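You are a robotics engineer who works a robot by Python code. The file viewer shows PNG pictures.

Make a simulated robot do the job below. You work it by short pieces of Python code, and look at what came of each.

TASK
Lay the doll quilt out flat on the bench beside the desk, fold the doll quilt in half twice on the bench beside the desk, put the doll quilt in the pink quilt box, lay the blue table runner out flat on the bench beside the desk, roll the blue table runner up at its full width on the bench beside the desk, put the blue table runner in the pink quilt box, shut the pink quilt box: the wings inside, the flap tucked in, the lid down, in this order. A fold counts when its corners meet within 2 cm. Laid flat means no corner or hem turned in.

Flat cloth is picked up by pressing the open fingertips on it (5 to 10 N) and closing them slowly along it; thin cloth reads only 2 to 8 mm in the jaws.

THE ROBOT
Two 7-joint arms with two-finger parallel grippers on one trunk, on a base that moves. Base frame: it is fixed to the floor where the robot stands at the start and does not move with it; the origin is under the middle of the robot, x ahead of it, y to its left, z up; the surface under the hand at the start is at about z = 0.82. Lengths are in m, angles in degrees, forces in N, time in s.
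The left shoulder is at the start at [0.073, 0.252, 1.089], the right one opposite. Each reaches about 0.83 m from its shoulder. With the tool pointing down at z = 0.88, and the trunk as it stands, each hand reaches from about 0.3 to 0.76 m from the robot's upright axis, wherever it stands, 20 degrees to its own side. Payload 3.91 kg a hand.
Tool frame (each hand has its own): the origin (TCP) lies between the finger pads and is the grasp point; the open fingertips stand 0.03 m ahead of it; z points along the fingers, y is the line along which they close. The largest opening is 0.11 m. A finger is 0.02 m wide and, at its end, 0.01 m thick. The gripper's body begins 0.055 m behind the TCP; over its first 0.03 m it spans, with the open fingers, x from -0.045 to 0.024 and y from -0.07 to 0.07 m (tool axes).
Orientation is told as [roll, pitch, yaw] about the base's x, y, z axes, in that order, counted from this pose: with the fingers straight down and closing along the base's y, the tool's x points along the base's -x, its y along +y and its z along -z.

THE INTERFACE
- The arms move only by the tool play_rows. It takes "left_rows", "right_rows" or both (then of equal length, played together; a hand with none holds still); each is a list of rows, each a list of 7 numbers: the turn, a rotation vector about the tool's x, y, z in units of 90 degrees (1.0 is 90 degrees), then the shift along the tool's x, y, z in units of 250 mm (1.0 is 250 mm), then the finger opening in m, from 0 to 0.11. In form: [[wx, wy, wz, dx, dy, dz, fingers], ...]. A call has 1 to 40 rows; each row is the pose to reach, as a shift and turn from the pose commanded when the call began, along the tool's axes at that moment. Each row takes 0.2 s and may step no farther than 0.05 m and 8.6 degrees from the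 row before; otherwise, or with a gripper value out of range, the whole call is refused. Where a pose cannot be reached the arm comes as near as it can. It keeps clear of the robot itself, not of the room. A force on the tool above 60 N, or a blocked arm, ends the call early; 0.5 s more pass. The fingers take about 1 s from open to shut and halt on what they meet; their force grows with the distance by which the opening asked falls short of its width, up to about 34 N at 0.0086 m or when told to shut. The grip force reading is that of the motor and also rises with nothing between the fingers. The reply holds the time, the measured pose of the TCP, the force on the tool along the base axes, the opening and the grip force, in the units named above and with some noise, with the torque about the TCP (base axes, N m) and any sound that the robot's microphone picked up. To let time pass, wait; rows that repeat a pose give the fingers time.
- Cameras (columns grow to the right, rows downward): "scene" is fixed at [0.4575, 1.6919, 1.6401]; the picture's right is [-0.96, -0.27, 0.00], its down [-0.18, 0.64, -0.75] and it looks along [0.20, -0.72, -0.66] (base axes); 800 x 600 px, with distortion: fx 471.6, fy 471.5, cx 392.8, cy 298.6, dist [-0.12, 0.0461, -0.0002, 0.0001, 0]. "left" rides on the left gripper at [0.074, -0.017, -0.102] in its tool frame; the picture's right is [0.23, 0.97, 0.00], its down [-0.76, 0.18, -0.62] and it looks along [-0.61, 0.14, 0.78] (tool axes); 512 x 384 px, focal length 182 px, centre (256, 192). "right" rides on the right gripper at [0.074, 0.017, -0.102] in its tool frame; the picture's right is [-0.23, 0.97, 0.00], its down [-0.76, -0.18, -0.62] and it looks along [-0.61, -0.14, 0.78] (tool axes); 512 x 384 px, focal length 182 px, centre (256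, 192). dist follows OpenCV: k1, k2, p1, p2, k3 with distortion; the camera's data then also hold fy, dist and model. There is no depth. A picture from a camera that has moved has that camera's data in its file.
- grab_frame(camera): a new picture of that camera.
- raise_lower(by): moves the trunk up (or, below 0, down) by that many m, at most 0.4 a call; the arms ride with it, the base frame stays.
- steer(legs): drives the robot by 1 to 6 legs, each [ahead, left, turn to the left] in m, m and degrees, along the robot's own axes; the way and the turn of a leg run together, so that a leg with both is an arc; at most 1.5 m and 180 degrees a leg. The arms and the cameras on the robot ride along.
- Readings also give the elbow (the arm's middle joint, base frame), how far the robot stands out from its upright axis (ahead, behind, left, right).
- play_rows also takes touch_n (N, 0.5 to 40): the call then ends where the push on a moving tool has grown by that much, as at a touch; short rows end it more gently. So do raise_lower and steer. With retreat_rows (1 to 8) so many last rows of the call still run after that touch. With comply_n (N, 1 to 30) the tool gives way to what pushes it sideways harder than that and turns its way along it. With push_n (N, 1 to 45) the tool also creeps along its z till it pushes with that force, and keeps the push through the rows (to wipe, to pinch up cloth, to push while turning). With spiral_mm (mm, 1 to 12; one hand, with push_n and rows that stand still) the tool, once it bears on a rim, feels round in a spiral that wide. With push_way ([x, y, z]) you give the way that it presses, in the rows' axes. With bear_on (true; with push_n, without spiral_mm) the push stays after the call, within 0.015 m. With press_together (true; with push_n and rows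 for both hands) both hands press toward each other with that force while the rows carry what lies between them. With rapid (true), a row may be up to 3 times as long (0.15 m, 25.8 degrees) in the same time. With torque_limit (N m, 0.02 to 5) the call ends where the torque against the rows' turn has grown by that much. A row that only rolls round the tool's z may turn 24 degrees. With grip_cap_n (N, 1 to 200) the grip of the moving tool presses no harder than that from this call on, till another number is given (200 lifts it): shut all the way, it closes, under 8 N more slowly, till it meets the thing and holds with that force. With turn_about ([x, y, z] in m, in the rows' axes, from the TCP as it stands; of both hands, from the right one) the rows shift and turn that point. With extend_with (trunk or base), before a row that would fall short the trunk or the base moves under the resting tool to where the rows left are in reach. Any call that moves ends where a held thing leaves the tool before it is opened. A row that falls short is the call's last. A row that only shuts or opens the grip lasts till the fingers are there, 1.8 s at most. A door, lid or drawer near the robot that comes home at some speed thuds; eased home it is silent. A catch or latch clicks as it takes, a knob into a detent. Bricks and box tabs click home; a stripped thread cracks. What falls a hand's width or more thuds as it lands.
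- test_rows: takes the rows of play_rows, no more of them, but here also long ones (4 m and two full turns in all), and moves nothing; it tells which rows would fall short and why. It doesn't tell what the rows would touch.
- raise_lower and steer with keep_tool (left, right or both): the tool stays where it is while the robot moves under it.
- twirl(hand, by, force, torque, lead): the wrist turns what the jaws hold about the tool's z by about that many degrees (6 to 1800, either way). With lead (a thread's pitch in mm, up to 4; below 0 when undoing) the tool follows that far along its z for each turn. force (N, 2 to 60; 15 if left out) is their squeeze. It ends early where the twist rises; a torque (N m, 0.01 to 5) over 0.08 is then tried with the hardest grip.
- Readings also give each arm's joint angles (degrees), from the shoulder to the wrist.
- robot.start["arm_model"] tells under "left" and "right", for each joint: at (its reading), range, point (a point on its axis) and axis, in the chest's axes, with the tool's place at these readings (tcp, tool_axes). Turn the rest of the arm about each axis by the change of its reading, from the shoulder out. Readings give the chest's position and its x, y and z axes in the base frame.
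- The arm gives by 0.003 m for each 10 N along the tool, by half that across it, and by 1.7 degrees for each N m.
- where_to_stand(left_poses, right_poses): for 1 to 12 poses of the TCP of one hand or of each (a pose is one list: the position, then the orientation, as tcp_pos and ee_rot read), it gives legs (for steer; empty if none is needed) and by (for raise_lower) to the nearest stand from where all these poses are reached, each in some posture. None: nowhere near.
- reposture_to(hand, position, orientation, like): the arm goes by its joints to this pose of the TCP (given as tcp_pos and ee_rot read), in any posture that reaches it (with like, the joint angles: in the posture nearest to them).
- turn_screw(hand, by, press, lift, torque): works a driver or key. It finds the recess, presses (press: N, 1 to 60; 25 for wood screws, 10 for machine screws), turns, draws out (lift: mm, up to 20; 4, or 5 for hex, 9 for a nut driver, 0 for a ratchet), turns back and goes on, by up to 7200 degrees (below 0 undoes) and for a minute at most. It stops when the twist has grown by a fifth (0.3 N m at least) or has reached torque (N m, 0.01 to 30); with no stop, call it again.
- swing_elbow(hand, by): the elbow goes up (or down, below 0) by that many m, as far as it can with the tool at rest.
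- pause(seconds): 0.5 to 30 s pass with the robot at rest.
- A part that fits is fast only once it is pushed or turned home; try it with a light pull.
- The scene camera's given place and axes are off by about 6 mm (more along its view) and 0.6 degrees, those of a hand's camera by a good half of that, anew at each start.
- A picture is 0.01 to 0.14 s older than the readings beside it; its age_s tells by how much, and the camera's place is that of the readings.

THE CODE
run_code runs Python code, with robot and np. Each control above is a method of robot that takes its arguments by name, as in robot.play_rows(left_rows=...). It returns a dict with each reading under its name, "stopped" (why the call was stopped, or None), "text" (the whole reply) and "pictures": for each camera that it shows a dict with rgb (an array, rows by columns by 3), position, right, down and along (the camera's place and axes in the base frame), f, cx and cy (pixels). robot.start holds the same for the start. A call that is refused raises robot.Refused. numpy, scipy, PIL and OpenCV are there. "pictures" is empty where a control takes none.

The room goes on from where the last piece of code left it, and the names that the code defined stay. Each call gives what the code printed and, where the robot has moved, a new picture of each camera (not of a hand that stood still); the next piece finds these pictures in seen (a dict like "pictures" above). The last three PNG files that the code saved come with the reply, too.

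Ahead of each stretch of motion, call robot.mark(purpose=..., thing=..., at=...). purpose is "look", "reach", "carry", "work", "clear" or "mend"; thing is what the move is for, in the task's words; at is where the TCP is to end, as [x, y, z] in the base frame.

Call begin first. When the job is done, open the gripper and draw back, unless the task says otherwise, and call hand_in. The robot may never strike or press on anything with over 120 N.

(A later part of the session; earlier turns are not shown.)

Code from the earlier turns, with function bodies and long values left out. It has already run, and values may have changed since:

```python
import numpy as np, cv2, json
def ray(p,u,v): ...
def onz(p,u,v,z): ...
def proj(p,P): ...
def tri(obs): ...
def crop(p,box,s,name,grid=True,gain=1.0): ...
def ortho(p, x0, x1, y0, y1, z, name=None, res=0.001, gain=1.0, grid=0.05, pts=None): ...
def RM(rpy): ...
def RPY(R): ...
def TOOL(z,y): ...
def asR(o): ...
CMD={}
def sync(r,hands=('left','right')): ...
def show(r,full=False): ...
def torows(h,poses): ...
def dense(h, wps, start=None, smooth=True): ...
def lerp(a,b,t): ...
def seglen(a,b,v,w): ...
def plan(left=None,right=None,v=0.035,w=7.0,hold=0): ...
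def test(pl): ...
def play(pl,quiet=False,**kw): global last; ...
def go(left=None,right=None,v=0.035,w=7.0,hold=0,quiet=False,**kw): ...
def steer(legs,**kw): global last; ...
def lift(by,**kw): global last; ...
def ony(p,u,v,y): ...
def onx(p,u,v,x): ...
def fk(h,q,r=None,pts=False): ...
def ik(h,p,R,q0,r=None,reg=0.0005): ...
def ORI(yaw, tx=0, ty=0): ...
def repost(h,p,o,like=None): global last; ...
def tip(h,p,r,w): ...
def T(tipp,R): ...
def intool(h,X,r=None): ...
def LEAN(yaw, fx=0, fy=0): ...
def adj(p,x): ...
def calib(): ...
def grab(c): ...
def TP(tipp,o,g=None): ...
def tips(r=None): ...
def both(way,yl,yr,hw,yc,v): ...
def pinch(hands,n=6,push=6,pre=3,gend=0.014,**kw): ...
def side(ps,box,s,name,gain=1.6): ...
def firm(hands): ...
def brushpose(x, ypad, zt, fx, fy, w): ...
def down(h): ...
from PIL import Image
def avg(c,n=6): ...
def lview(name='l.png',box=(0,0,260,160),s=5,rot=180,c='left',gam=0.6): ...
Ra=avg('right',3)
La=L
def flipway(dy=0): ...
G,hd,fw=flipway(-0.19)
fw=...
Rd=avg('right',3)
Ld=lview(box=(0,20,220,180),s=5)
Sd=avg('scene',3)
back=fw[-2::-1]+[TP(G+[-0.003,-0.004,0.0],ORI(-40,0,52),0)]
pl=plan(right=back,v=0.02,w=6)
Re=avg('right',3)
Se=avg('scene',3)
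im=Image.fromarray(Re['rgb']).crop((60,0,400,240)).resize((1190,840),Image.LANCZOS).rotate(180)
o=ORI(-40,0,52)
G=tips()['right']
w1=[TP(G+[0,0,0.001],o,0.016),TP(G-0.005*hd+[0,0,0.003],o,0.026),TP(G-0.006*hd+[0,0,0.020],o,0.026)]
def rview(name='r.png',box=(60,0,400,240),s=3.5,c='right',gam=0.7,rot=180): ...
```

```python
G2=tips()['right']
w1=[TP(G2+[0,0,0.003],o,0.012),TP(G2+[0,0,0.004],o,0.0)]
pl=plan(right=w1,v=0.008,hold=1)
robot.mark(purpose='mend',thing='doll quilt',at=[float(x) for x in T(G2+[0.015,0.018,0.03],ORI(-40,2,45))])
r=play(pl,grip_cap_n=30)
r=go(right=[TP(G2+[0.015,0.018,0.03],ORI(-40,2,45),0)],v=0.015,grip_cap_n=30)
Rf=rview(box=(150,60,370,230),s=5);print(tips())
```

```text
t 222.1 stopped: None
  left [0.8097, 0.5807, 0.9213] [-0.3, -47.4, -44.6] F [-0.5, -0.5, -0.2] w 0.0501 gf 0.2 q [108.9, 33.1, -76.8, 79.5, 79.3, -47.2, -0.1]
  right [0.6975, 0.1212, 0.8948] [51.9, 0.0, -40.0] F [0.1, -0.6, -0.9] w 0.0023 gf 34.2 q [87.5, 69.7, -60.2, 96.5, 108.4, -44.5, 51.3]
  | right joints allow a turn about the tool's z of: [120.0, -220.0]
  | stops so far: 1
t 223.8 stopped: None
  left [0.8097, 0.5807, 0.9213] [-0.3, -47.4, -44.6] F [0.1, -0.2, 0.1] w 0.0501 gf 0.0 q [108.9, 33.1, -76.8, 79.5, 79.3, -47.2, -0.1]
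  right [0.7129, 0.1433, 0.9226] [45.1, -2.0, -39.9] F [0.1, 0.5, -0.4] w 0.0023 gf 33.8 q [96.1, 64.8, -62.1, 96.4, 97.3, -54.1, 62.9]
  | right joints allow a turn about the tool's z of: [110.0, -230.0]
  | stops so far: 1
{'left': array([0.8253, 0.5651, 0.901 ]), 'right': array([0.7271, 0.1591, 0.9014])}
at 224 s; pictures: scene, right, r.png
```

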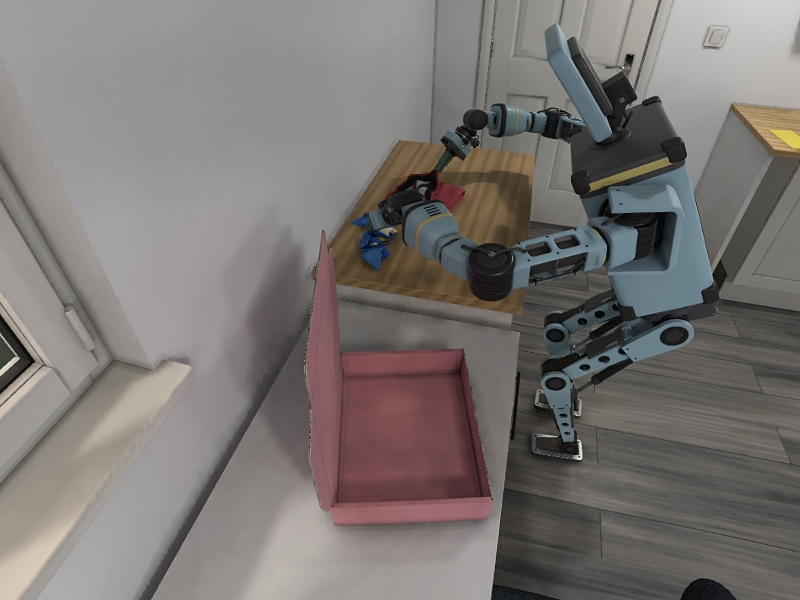

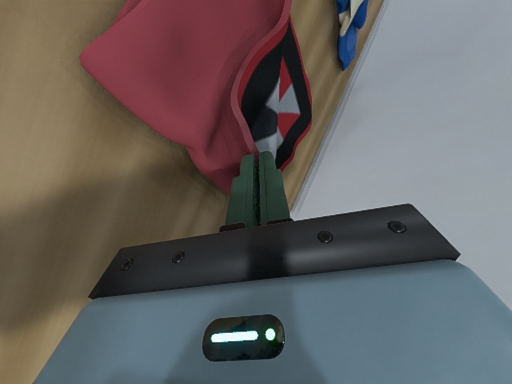

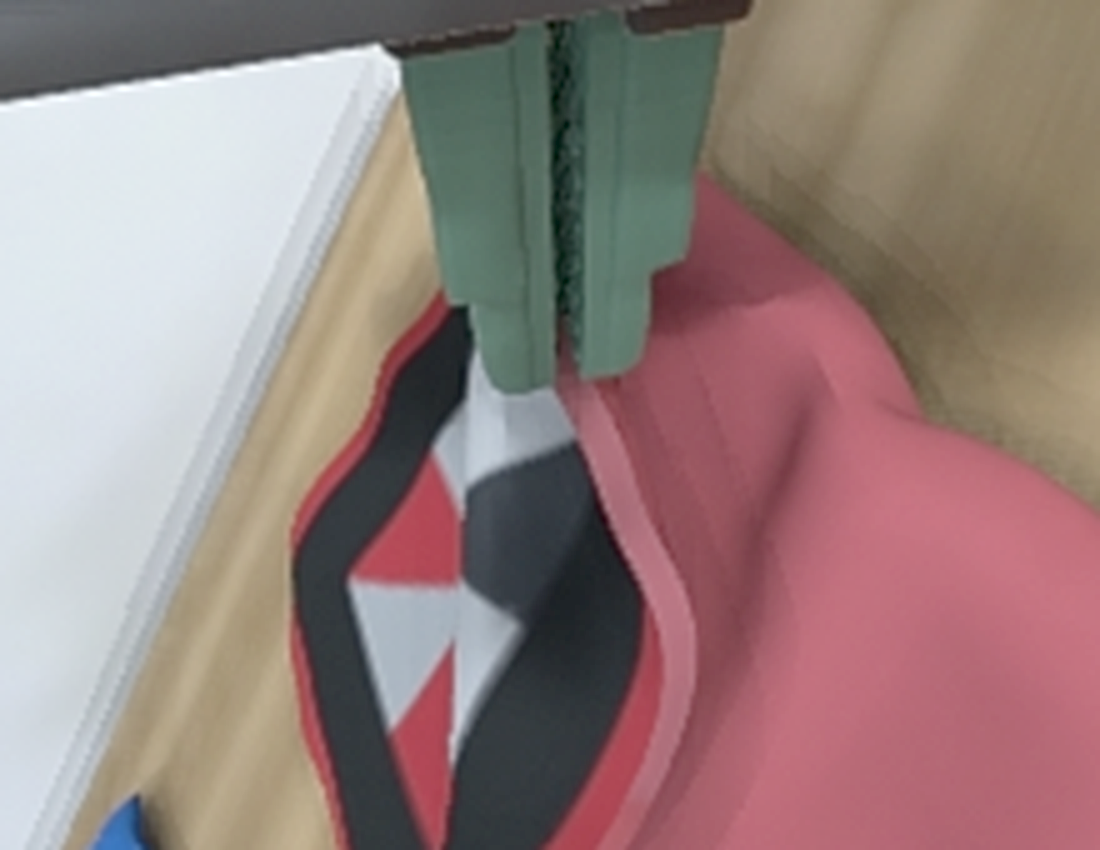

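```python
fw=[TP([0.76,0.19,0.922],ORI(-42,8,33),0),TP([0.81,0.235,0.915],ORI(-46,18,15),0),TP([0.848,0.270,0.872],ORI(-50,26,-4),0)]
pl=plan(right=fw,v=0.018,w=6)
robot.mark(purpose='work',thing='doll quilt',at=[float(x) for x in fw[-1][0]])
r=play(pl,grip_cap_n=30)
Rg=rview(box=(0,0,400,240),s=3.3);Lg=lview(box=(0,20,220,180),s=5)
print(tips())
```

```text
t 227.4 stopped: None
  left [0.8097, 0.5803, 0.9214] [-0.3, -47.4, -44.6] F [0.6, -0.2, 0.6] w 0.0501 gf 0.2 q [108.9, 33.1, -76.9, 79.5, 79.3, -47.2, -0.1]
  right [0.841, 0.2824, 0.8989] [-4.2, -25.8, -49.6] F [-0.1, 0.0, 0.6] w 0.0024 gf 33.9 q [118.4, 2.3, -86.4, 31.7, 59.6, -89.1, 80.2]
  | right joints allow a turn about the tool's z of: [90.0, -250.0]
  | stops so far: 1
{'left': array([0.8253, 0.5647, 0.9011]), 'right': array([0.8478, 0.2711, 0.872 ])}
at 227 s; pictures: scene, right, r.png, l.png
```

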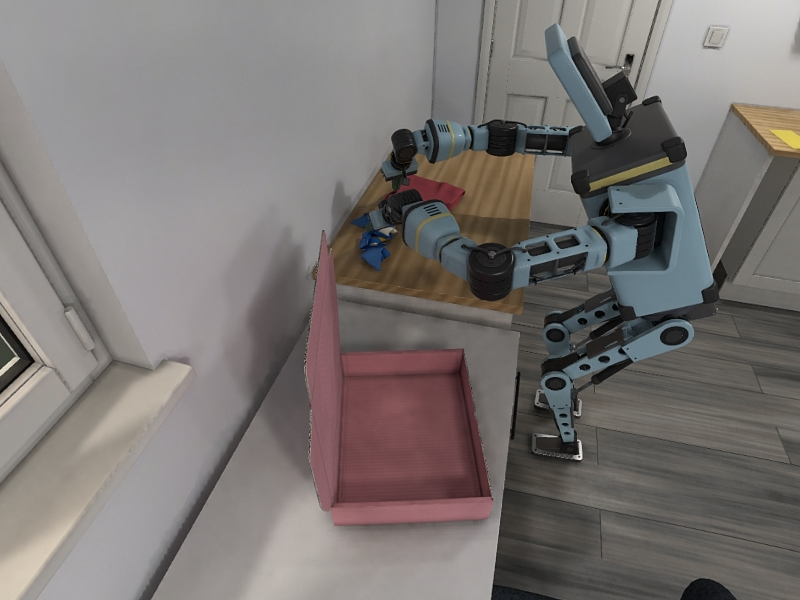

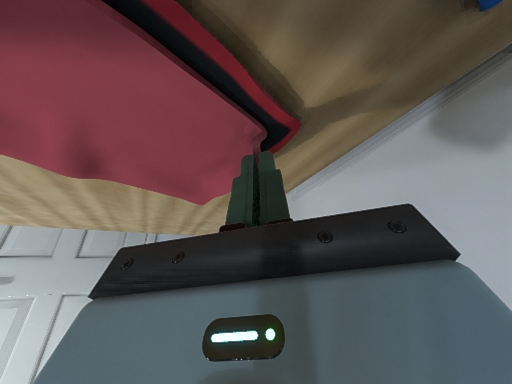

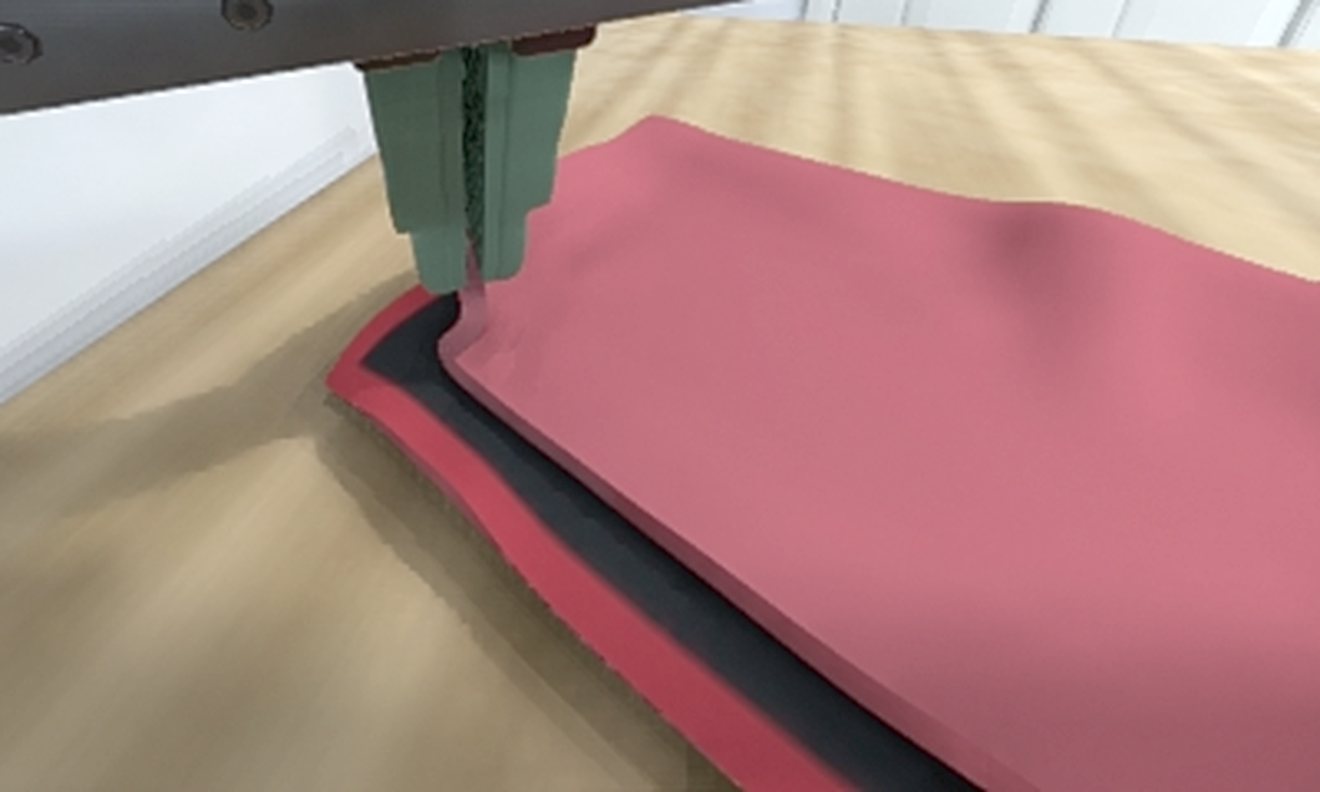

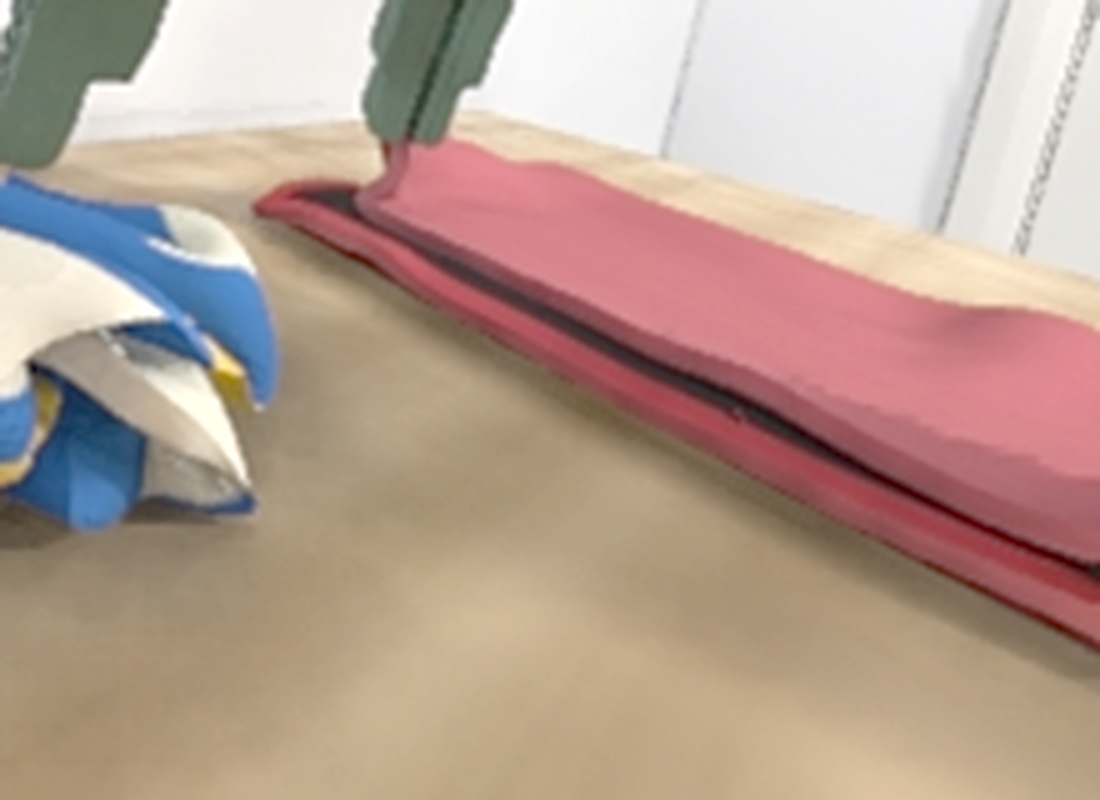

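```python
print(tri([(Rg,300.1,124),(Lg,168.3,137.9)]),tri([(Rg,300.1,124),(Lg,168.3,137.9),(La,234.5,124.5),(Ra,382,75)]))
w1=[TP([0.858,0.281,0.862],ORI(-50,28,-5),0),TP([0.866,0.289,0.854],ORI(-50,30,-6),0)]
pl=plan(right=w1,v=0.008);test(pl)
robot.mark(purpose='work',thing='doll quilt',at=[float(x) for x in w1[-1][0]])
r=play(pl,grip_cap_n=30)
Rh=rview(box=(0,0,400,240),s=3.3);Lh=lview(box=(0,20,220,180),s=5)
print(tips())
```

```text
(array([0.8812, 0.2917, 0.8311]), [0.0031, 0.0031]) (array([0.8846, 0.2833, 0.8274]), [0.0063, 0.0022, 0.0059, 0.004])
N 5 right hand would fall short: row 3, 4, 5 (row 3: the arm is stretched; short by 0.004 m and 0.0 degrees; the last pose is in reach with the trunk moved by -0.1 m; with extend_with the robot looks for a place from which the rows are in reach)
off right [-0.0092 -0.0095  0.0094]
t 228.5 stopped: None
  left [0.8097, 0.5804, 0.9214] [-0.3, -47.4, -44.6] F [-0.5, 0.1, 0.3] w 0.0501 gf 0.1 q [108.7, 33.1, -76.9, 79.4, 79.3, -47.0, -0.2]
  right [0.8496, 0.2929, 0.8892] [-5.1, -27.9, -49.6] F [-0.7, -0.9, 1.0] w 0.0024 gf 33.8 q [117.8, -8.4, -88.8, 12.1, 59.7, -83.5, 73.6]
  | right hand out of reach, approached as far as the arm can: row 3 (row 3: the arm is stretched; short by 0.003 m and 0.0 degrees)
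  | right joints allow a turn about the tool's z of: [100.0, -250.0]
  | stops so far: 1
{'left': array([0.8253, 0.5648, 0.9011]), 'right': array([0.8566, 0.2805, 0.8628])}
at 229 s; pictures: scene, right, r.png, l.png
```

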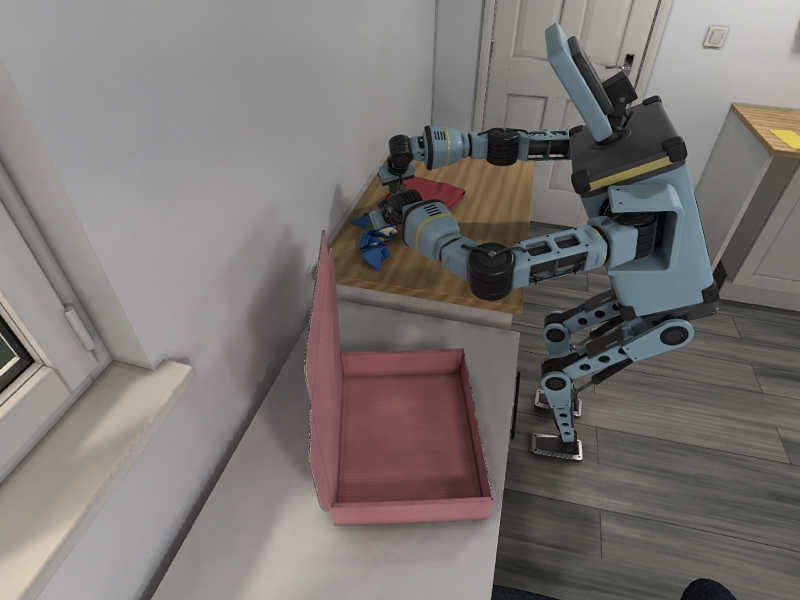

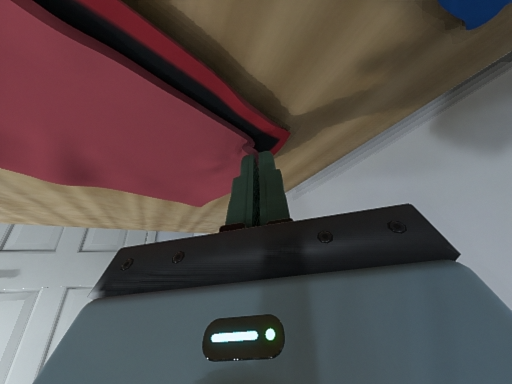

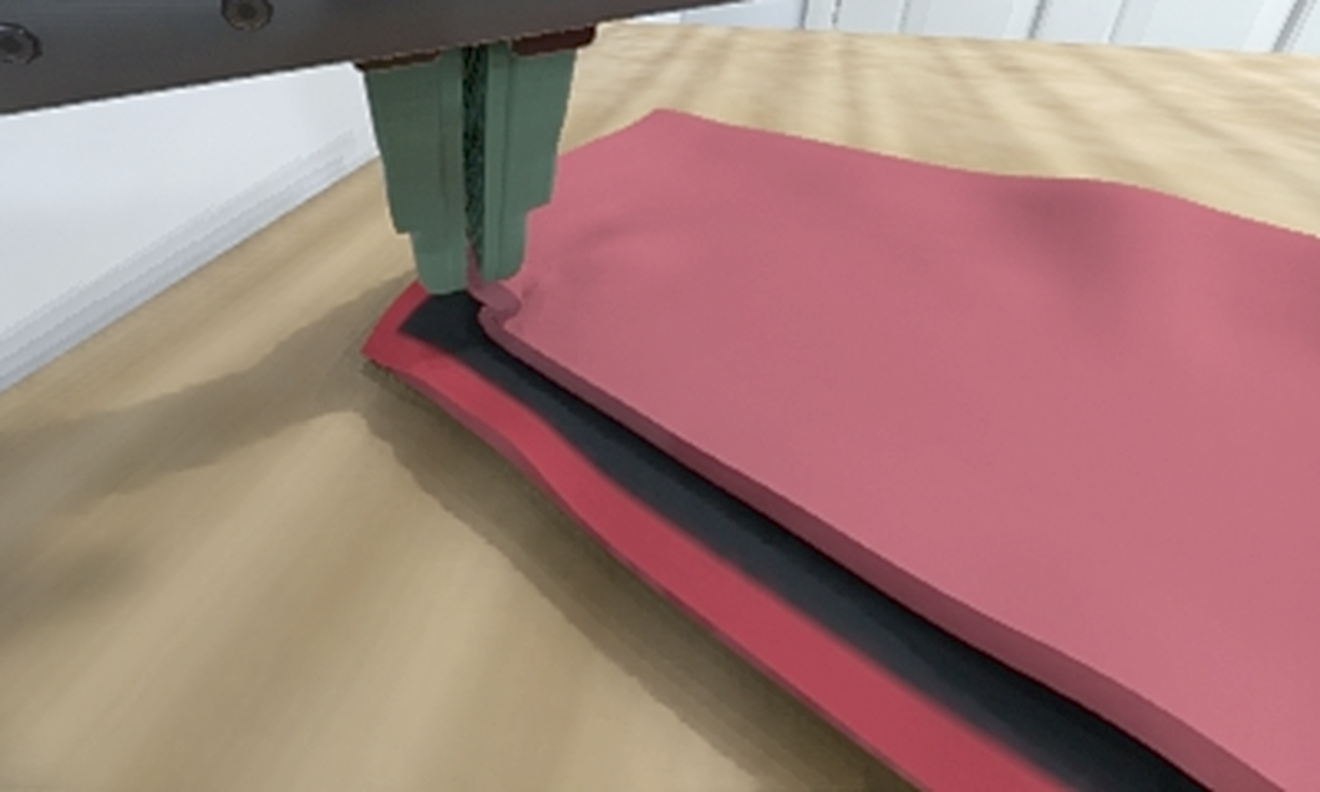

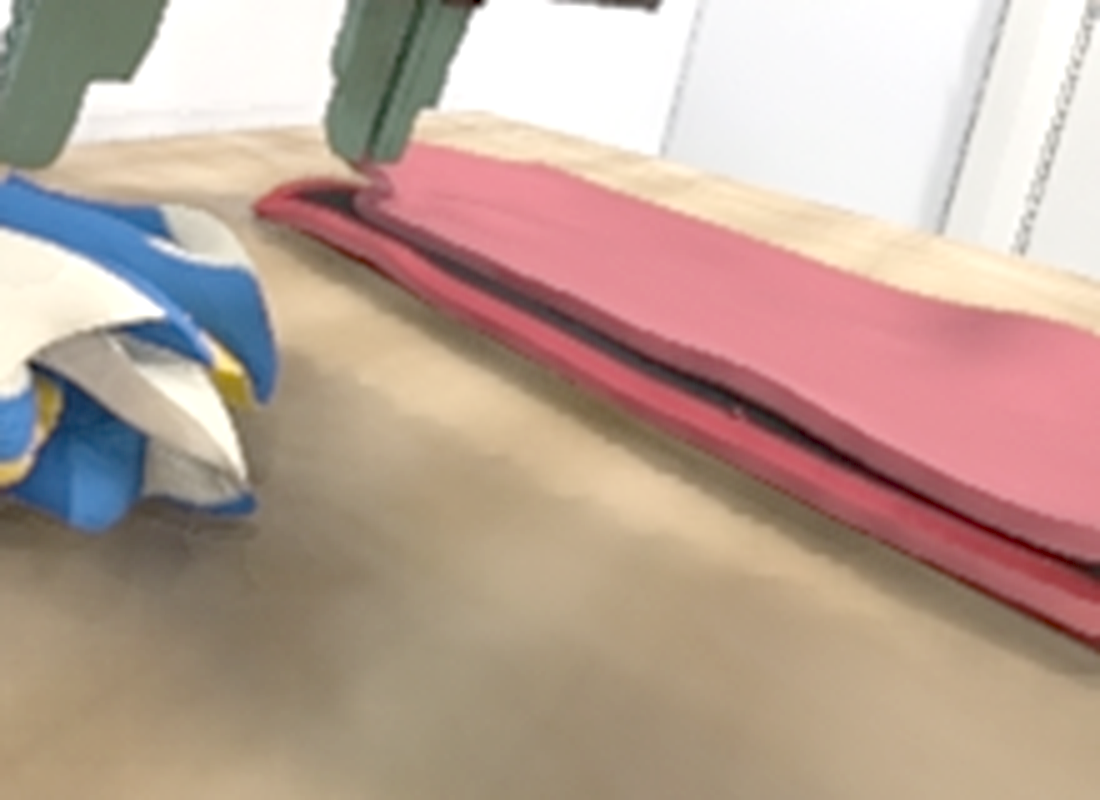

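```python
def ok(pl):
    r=robot.test_rows(**{h+'_rows':torows(h,pl[h][:40]) for h in pl})
    print(r['text'][:400]);return 'every row is in reach' in r['text']
w1=[TP([0.860,0.284,0.861],ORI(-38,28,-4),0),TP([0.872,0.293,0.854],ORI(-30,29,-3),0)]
pl=plan(right=w1,v=0.008)
if ok(pl):
    robot.mark(purpose='work',thing='doll quilt',at=[float(x) for x in w1[-1][0]])
    r=play(pl,grip_cap_n=30)
    Rh=rview(box=(0,0,400,240),s=3.3);Lh=lview(box=(0,20,220,180),s=5)
    print(tips())
```

```text
every row is in reach
t 230.5 stopped: None
  left [0.8097, 0.5807, 0.9214] [-0.3, -47.4, -44.6] F [1.1, 0.3, 0.3] w 0.0501 gf 0.1 q [108.6, 33.1, -77.0, 79.4, 79.3, -46.9, -0.3]
  right [0.8595, 0.3006, 0.8803] [-2.8, -28.8, -30.5] F [0.0, -0.9, -0.4] w 0.0024 gf 34.4 q [116.4, 6.1, -88.9, 40.2, 58.9, -78.3, 69.1]
  | right joints allow a turn about the tool's z of: [110.0, -240.0]
  | stops so far: 1
{'left': array([0.8253, 0.5651, 0.9011]), 'right': array([0.8712, 0.292 , 0.854 ])}
at 231 s; pictures: scene, right, r.png, l.png
```

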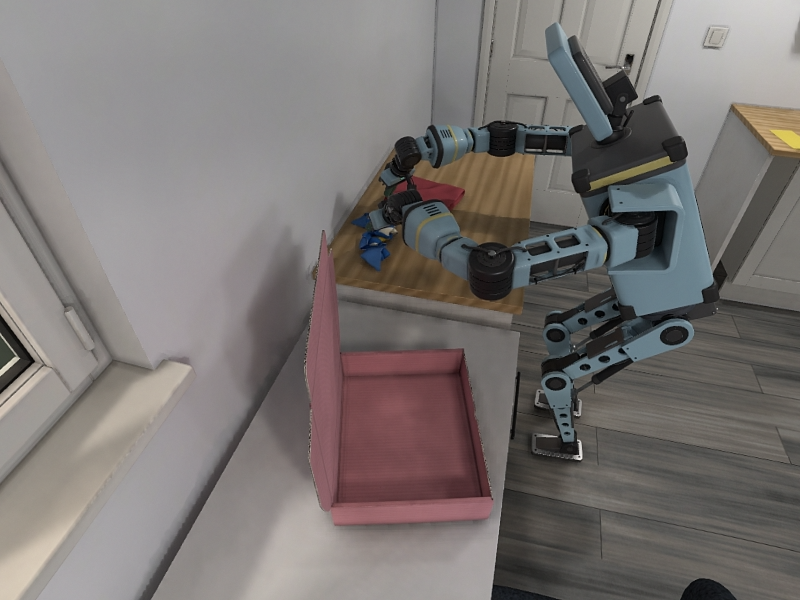

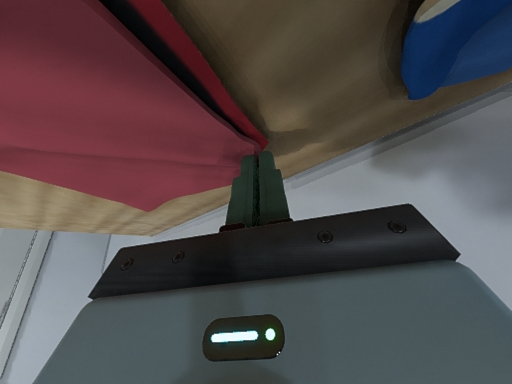

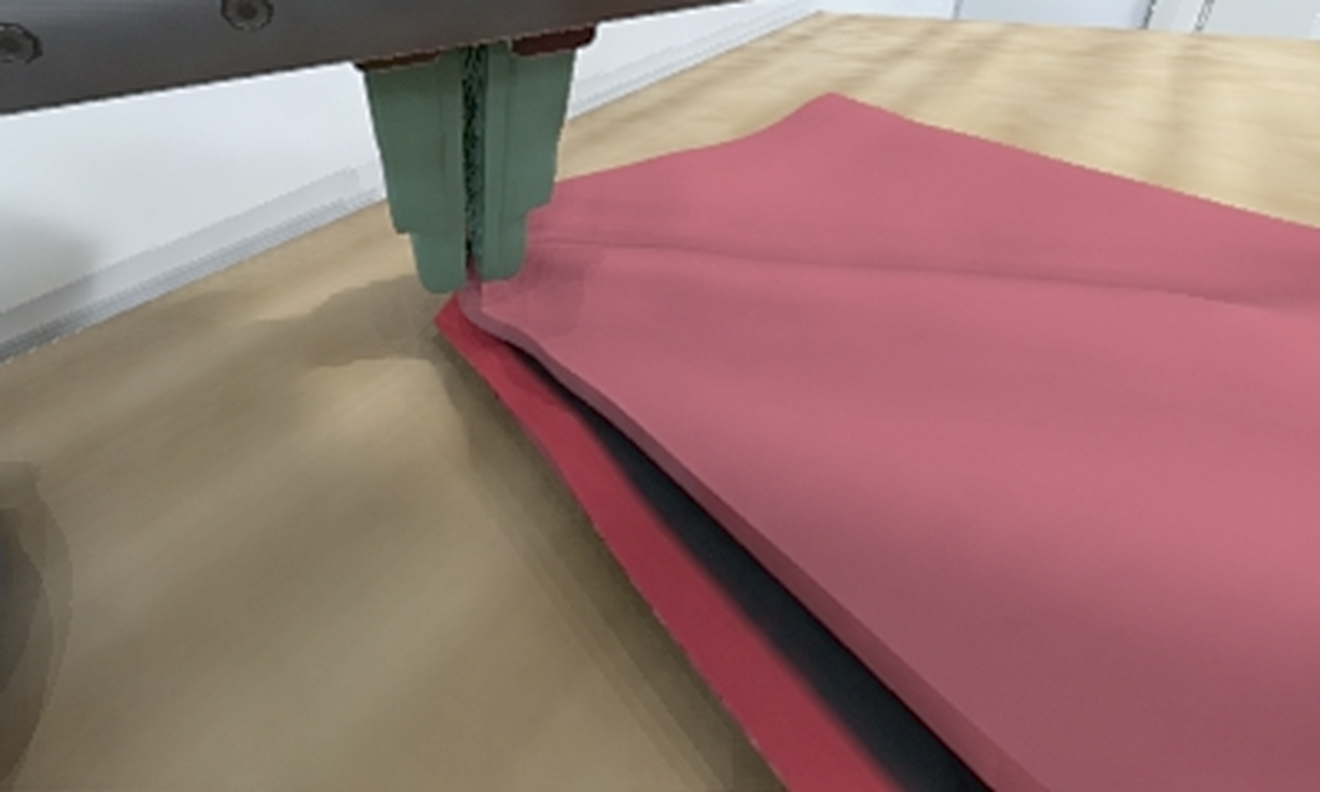

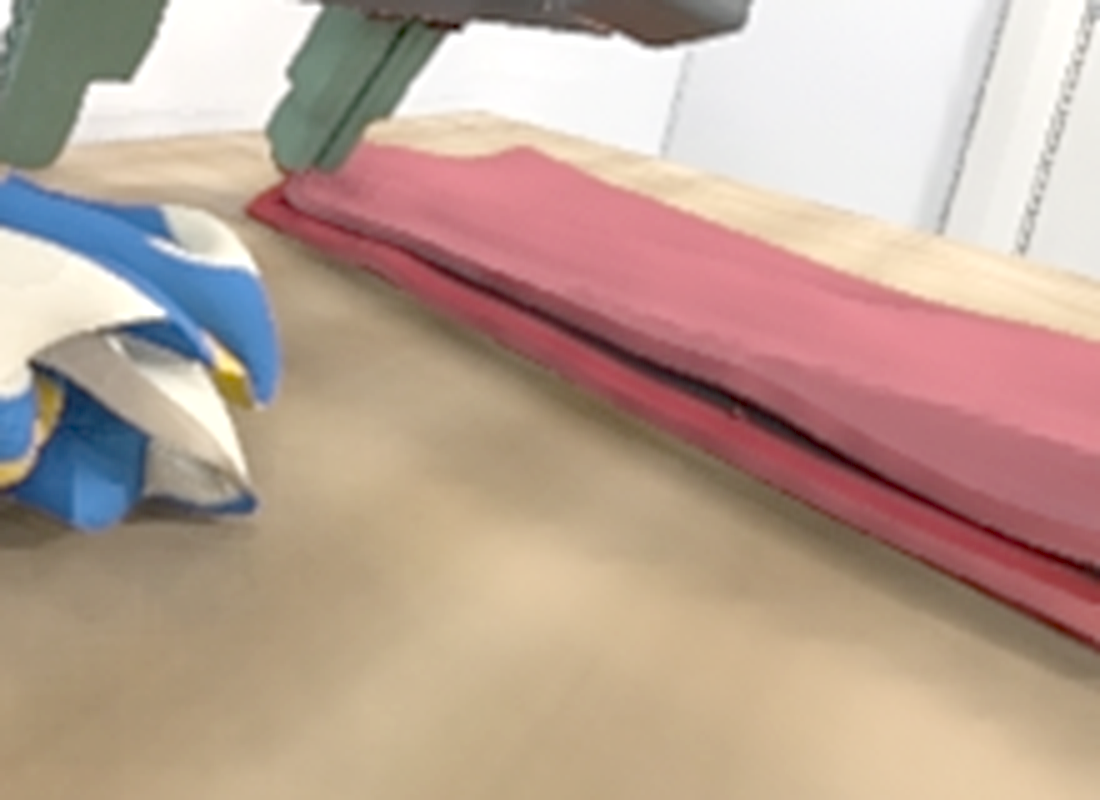

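```python
o=ORI(-30,29,-3);t=tips()['right'];cy=o[:,1].copy();cy[2]=0
w1=[TP(t+cy*0.006,o,0.014),TP(t+cy*0.009+[0,0,0.012],o,0.02),TP(t+[-0.01,0.0,0.045],ORI(-30,29,-3),0.03)]
pl=plan(right=w1,v=0.012)
if ok(pl):
    robot.mark(purpose='clear',thing='doll quilt',at=[float(x) for x in w1[-1][0]])
    r=play(pl)
    Rh=rview(box=(150,0,400,200),s=5);Lh=lview(box=(80,70,220,170),s=8)
    print(tips())
```

```text
every row is in reach
t 232.3 stopped: None
  left [0.8097, 0.5807, 0.9213] [-0.3, -47.4, -44.6] F [-0.1, -0.3, 0.5] w 0.0501 gf 0.1 q [108.6, 33.1, -77.0, 79.4, 79.3, -46.9, -0.3]
  right [0.85, 0.3005, 0.9247] [-3.0, -29.0, -30.1] F [-0.1, 0.0, 0.0] w 0.0303 gf 0.1 q [119.7, 9.8, -86.8, 48.4, 59.2, -84.0, 70.5]
  | right joints allow a turn about the tool's z of: [110.0, -240.0]
  | stops so far: 1
{'left': array([0.8253, 0.5651, 0.901 ]), 'right': array([0.8618, 0.2919, 0.8985])}
at 232 s; pictures: scene, right, r.png, l.png
```

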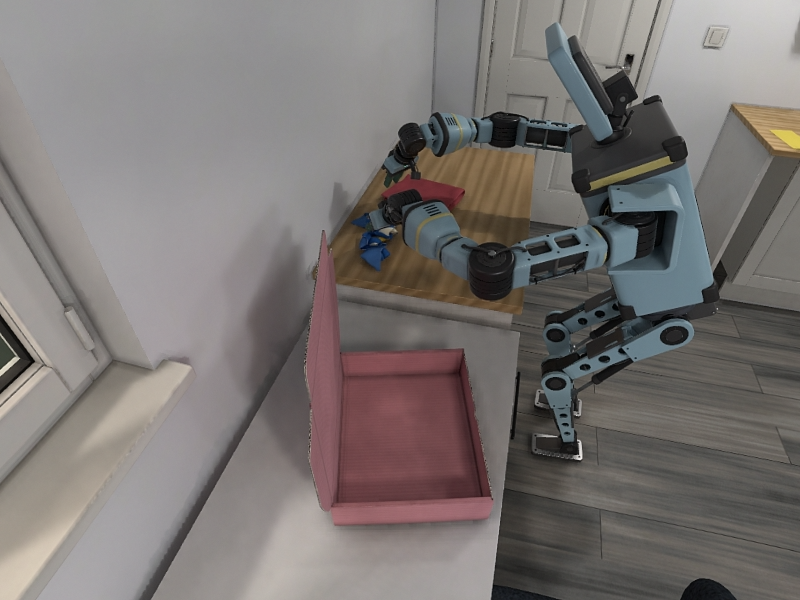

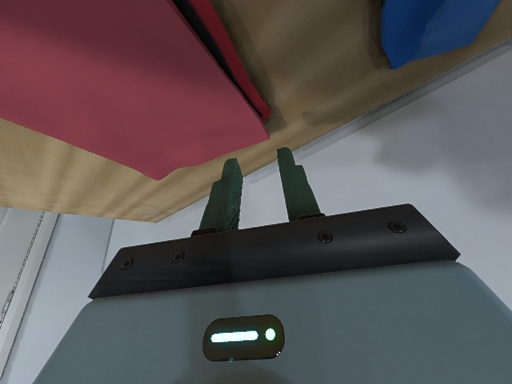

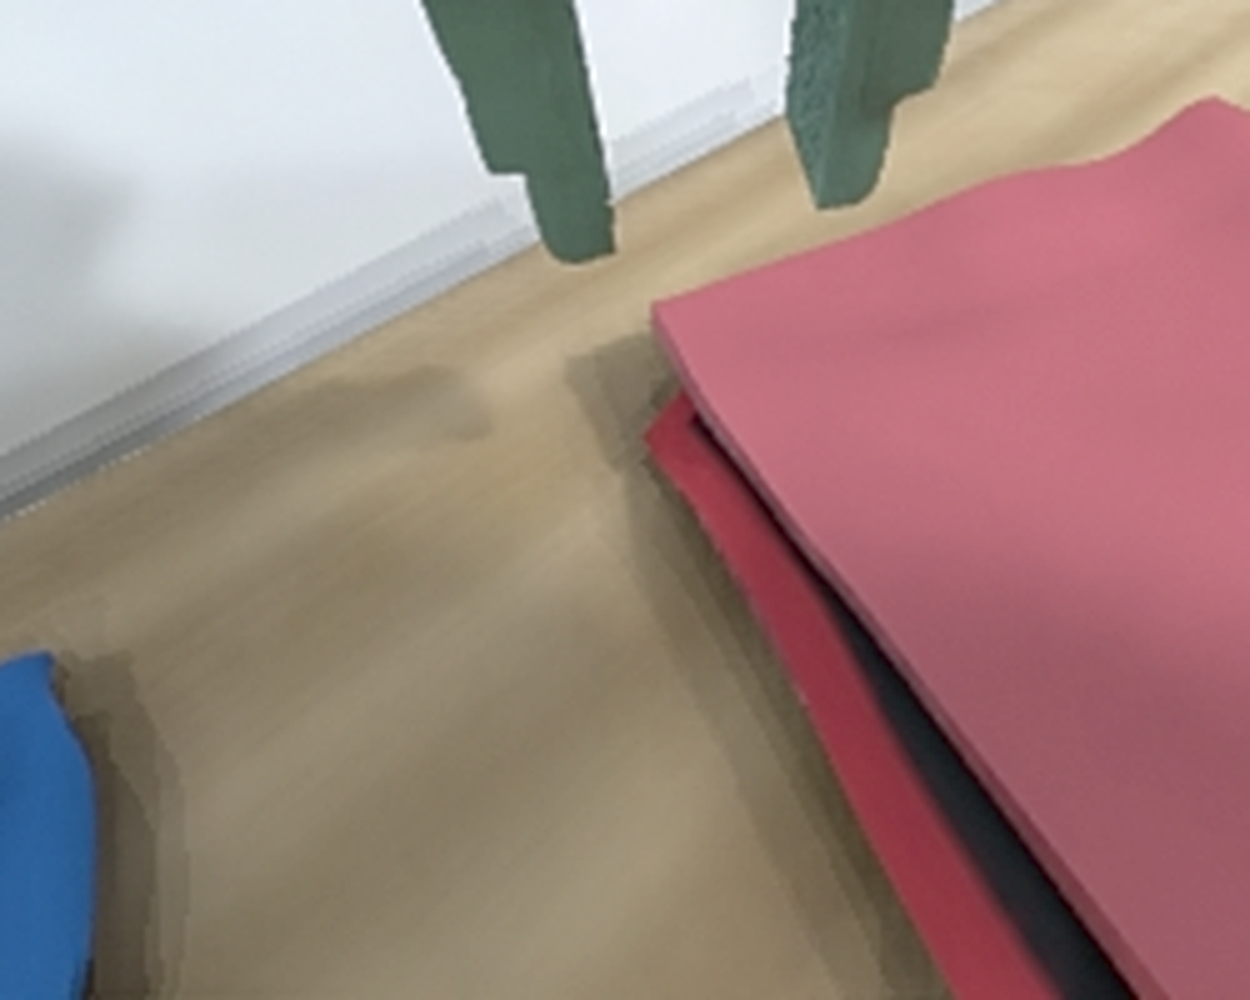

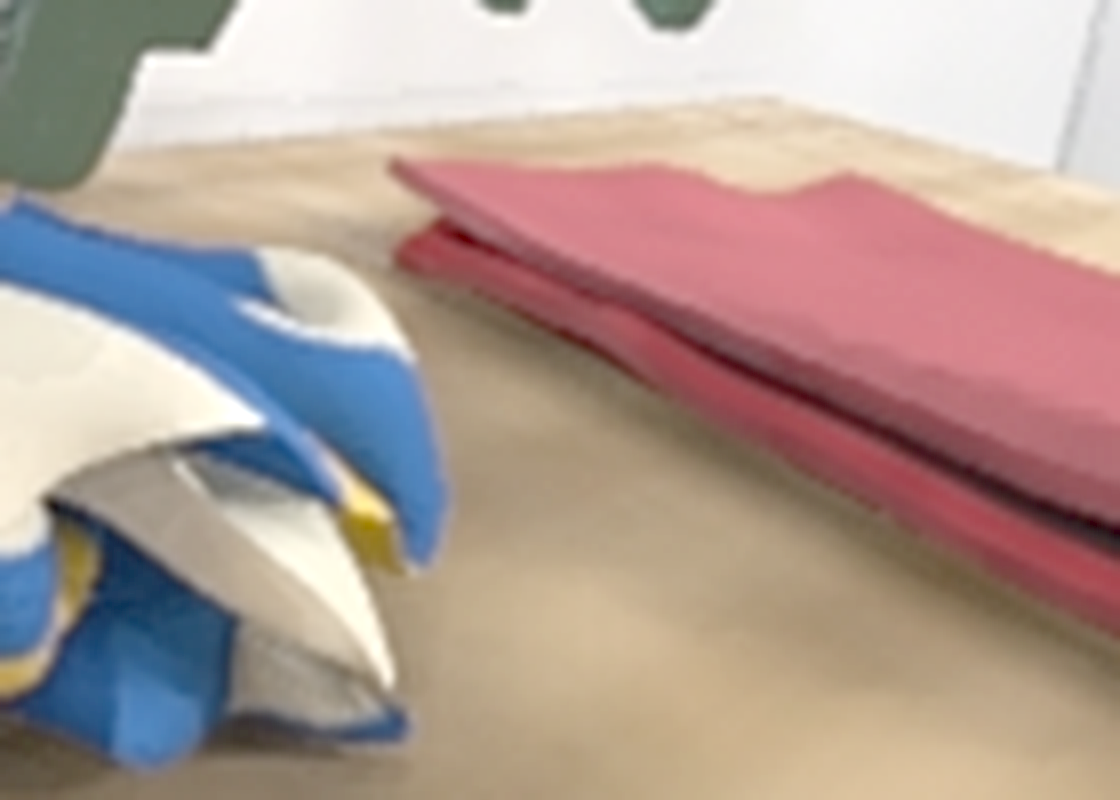

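```python
def uv(box,s,x,y): return (box[2]-x/s-.5,box[3]-y/s-.5)
bR=(150,0,400,200);bL=(80,70,220,170)
Kt=tri([(Rh,*uv(bR,5,653,313)),(Lh,*uv(bL,8,392,163))]);print('top',Kt)
Ki=tri([(Rh,*uv(bR,5,645,440)),(Lh,*uv(bL,8,396,260))]);print('inner',Ki)
print(np.linalg.norm(Kt[0]-Ki[0]))
print('crease end',tri([(Rh,*uv(bR,5,1213,98)),(Lh,*uv(bL,8,850,174))]))
Sh=avg('scene',4);crop(Sh,(370,160,480,225),10,'s.png',gain=1.6)
```

```text
top (array([0.8914, 0.2856, 0.8491]), [0.0013, 0.0013])
inner (array([0.8801, 0.2984, 0.8299]), [0.0023, 0.0023])
0.02568558531109546
crease end (array([0.8386, 0.1253, 0.8556]), [0.0008, 0.0008])
at 232 s; pictures: s.png
```

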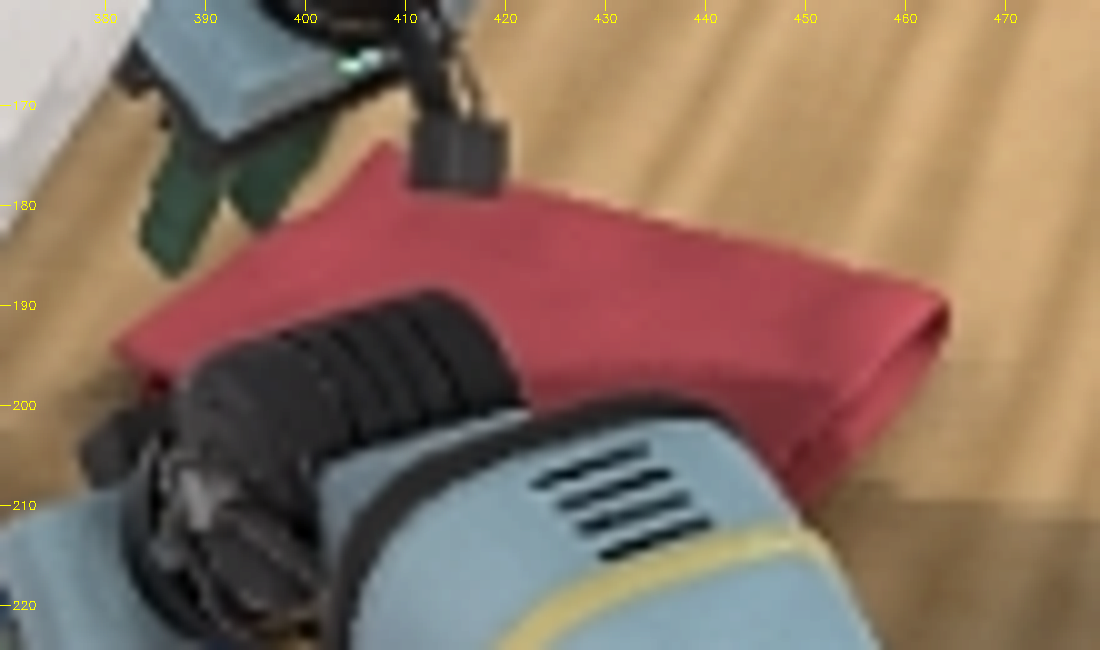

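```python
for q in[(167,78),(170,100),(205,76),(255,70),(265,62),(265,10)]: print(q,onz(Lh,*q,0.822),onz(Lh,*q,0.84))
o=ORI(-40,73);wv=TP([0.878,0.275,0.893],o,0.03)
pl=plan(right=[wv],v=0.03,w=7.5);ok(pl)
for p_,R_,g_ in pl['right']:
    print(np.round(p_+0.03*R_[:,2],3),np.round(p_+R_@np.array([0.074,0.017,-0.102]),3),np.round(p_-0.19*R_[:,2],3))
p_,R_,_=CMD['left'];print('left cam',p_+R_@np.array([0.074,-0.017,-0.102]),'wrist',p_-0.19*R_[:,2],'body',p_+R_@np.array([0,-0.07,-0.07]))
cam=wv[0]+o@np.array([0.074,0.017,-0.102])
vp=dict(position=cam,right=o@[-0.23,0.97,0],down=o@[-0.76,-0.18,-0.62],along=o@[-0.61,-0.14,0.78],f=182,cx=256,cy=192)
print(proj(vp,np.array([Ki[0],Kt[0],[0.80,0.305,0.824]])))
```

```text
(167, 78) [0.7845 0.4634 0.822 ] [0.7726 0.4939 0.84  ]
(170, 100) [0.8089 0.424  0.822 ] [0.7931 0.4607 0.84  ]
(205, 76) [0.7997 0.5054 0.822 ] [0.7854 0.5292 0.84  ]
(255, 70) [0.8136 0.5548 0.822 ] [0.7971 0.5708 0.84  ]
(265, 62) [0.8102 0.5673 0.822 ] [0.7942 0.5813 0.84  ]
(265, 10) [0.7786 0.5878 0.822 ] [0.7676 0.5986 0.84  ]
every row is in reach
[0.865 0.289 0.897] [0.76  0.381 0.959] [0.76  0.367 1.074]
[0.868 0.286 0.896] [0.76  0.383 0.939] [0.747 0.378 1.055]
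[0.871 0.283 0.895] [0.761 0.385 0.919] [0.736 0.387 1.033]
[0.874 0.28  0.894] [0.764 0.385 0.9  ] [0.727 0.396 1.009]
[0.876 0.277 0.893] [0.769 0.385 0.88 ] [0.721 0.404 0.984]
[0.878 0.275 0.893] [0.776 0.383 0.861] [0.717 0.41  0.957]
left cam [0.709  0.6566 0.9359] wrist [0.7108 0.6793 1.0499] body [0.7239 0.5672 0.9689]
[[263.1908  65.702 ]
 [265.8682 102.5301]
 [107.4188  28.3156]]
at 232 s; pictures: scene
```

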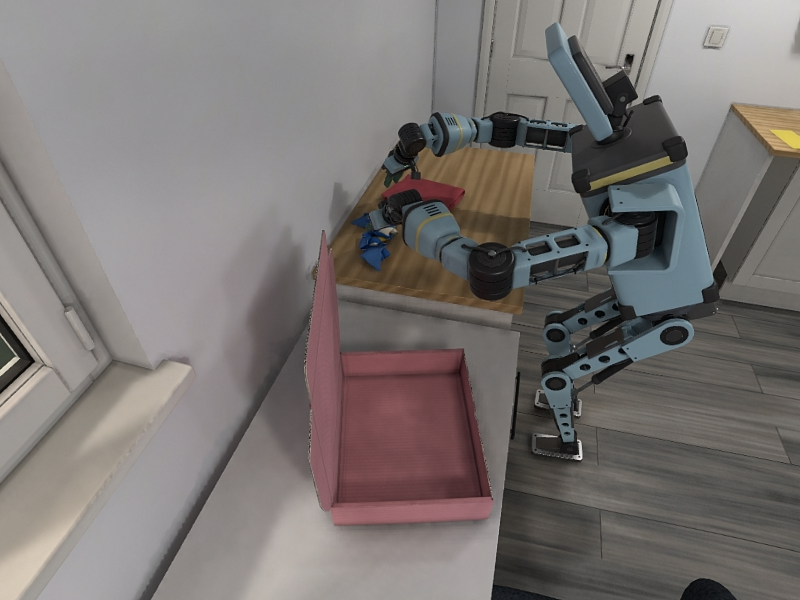

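```python
robot.mark(purpose='look',thing='doll quilt',at=[float(x) for x in wv[0]])
r=play(pl)
Ri=rview(box=(60,0,340,150),s=5,gam=0.55)
```

```text
t 234.0 stopped: None
  left [0.8098, 0.5807, 0.9213] [-0.3, -47.4, -44.6] F [0.4, -0.9, 0.2] w 0.0501 gf 0.1 q [109.0, 33.1, -76.8, 79.6, 79.3, -47.2, -0.1]
  right [0.8564, 0.293, 0.9017] [0.2, -73.0, -40.2] F [0.3, -0.4, -0.7] w 0.0303 gf 0.0 q [116.5, 8.0, -107.6, 60.7, 22.2, -87.1, 108.1]
  | right joints allow a turn about the tool's z of: [100.0, -290.0]
  | stops so far: 1
at 234 s; pictures: scene, right, r.png
```

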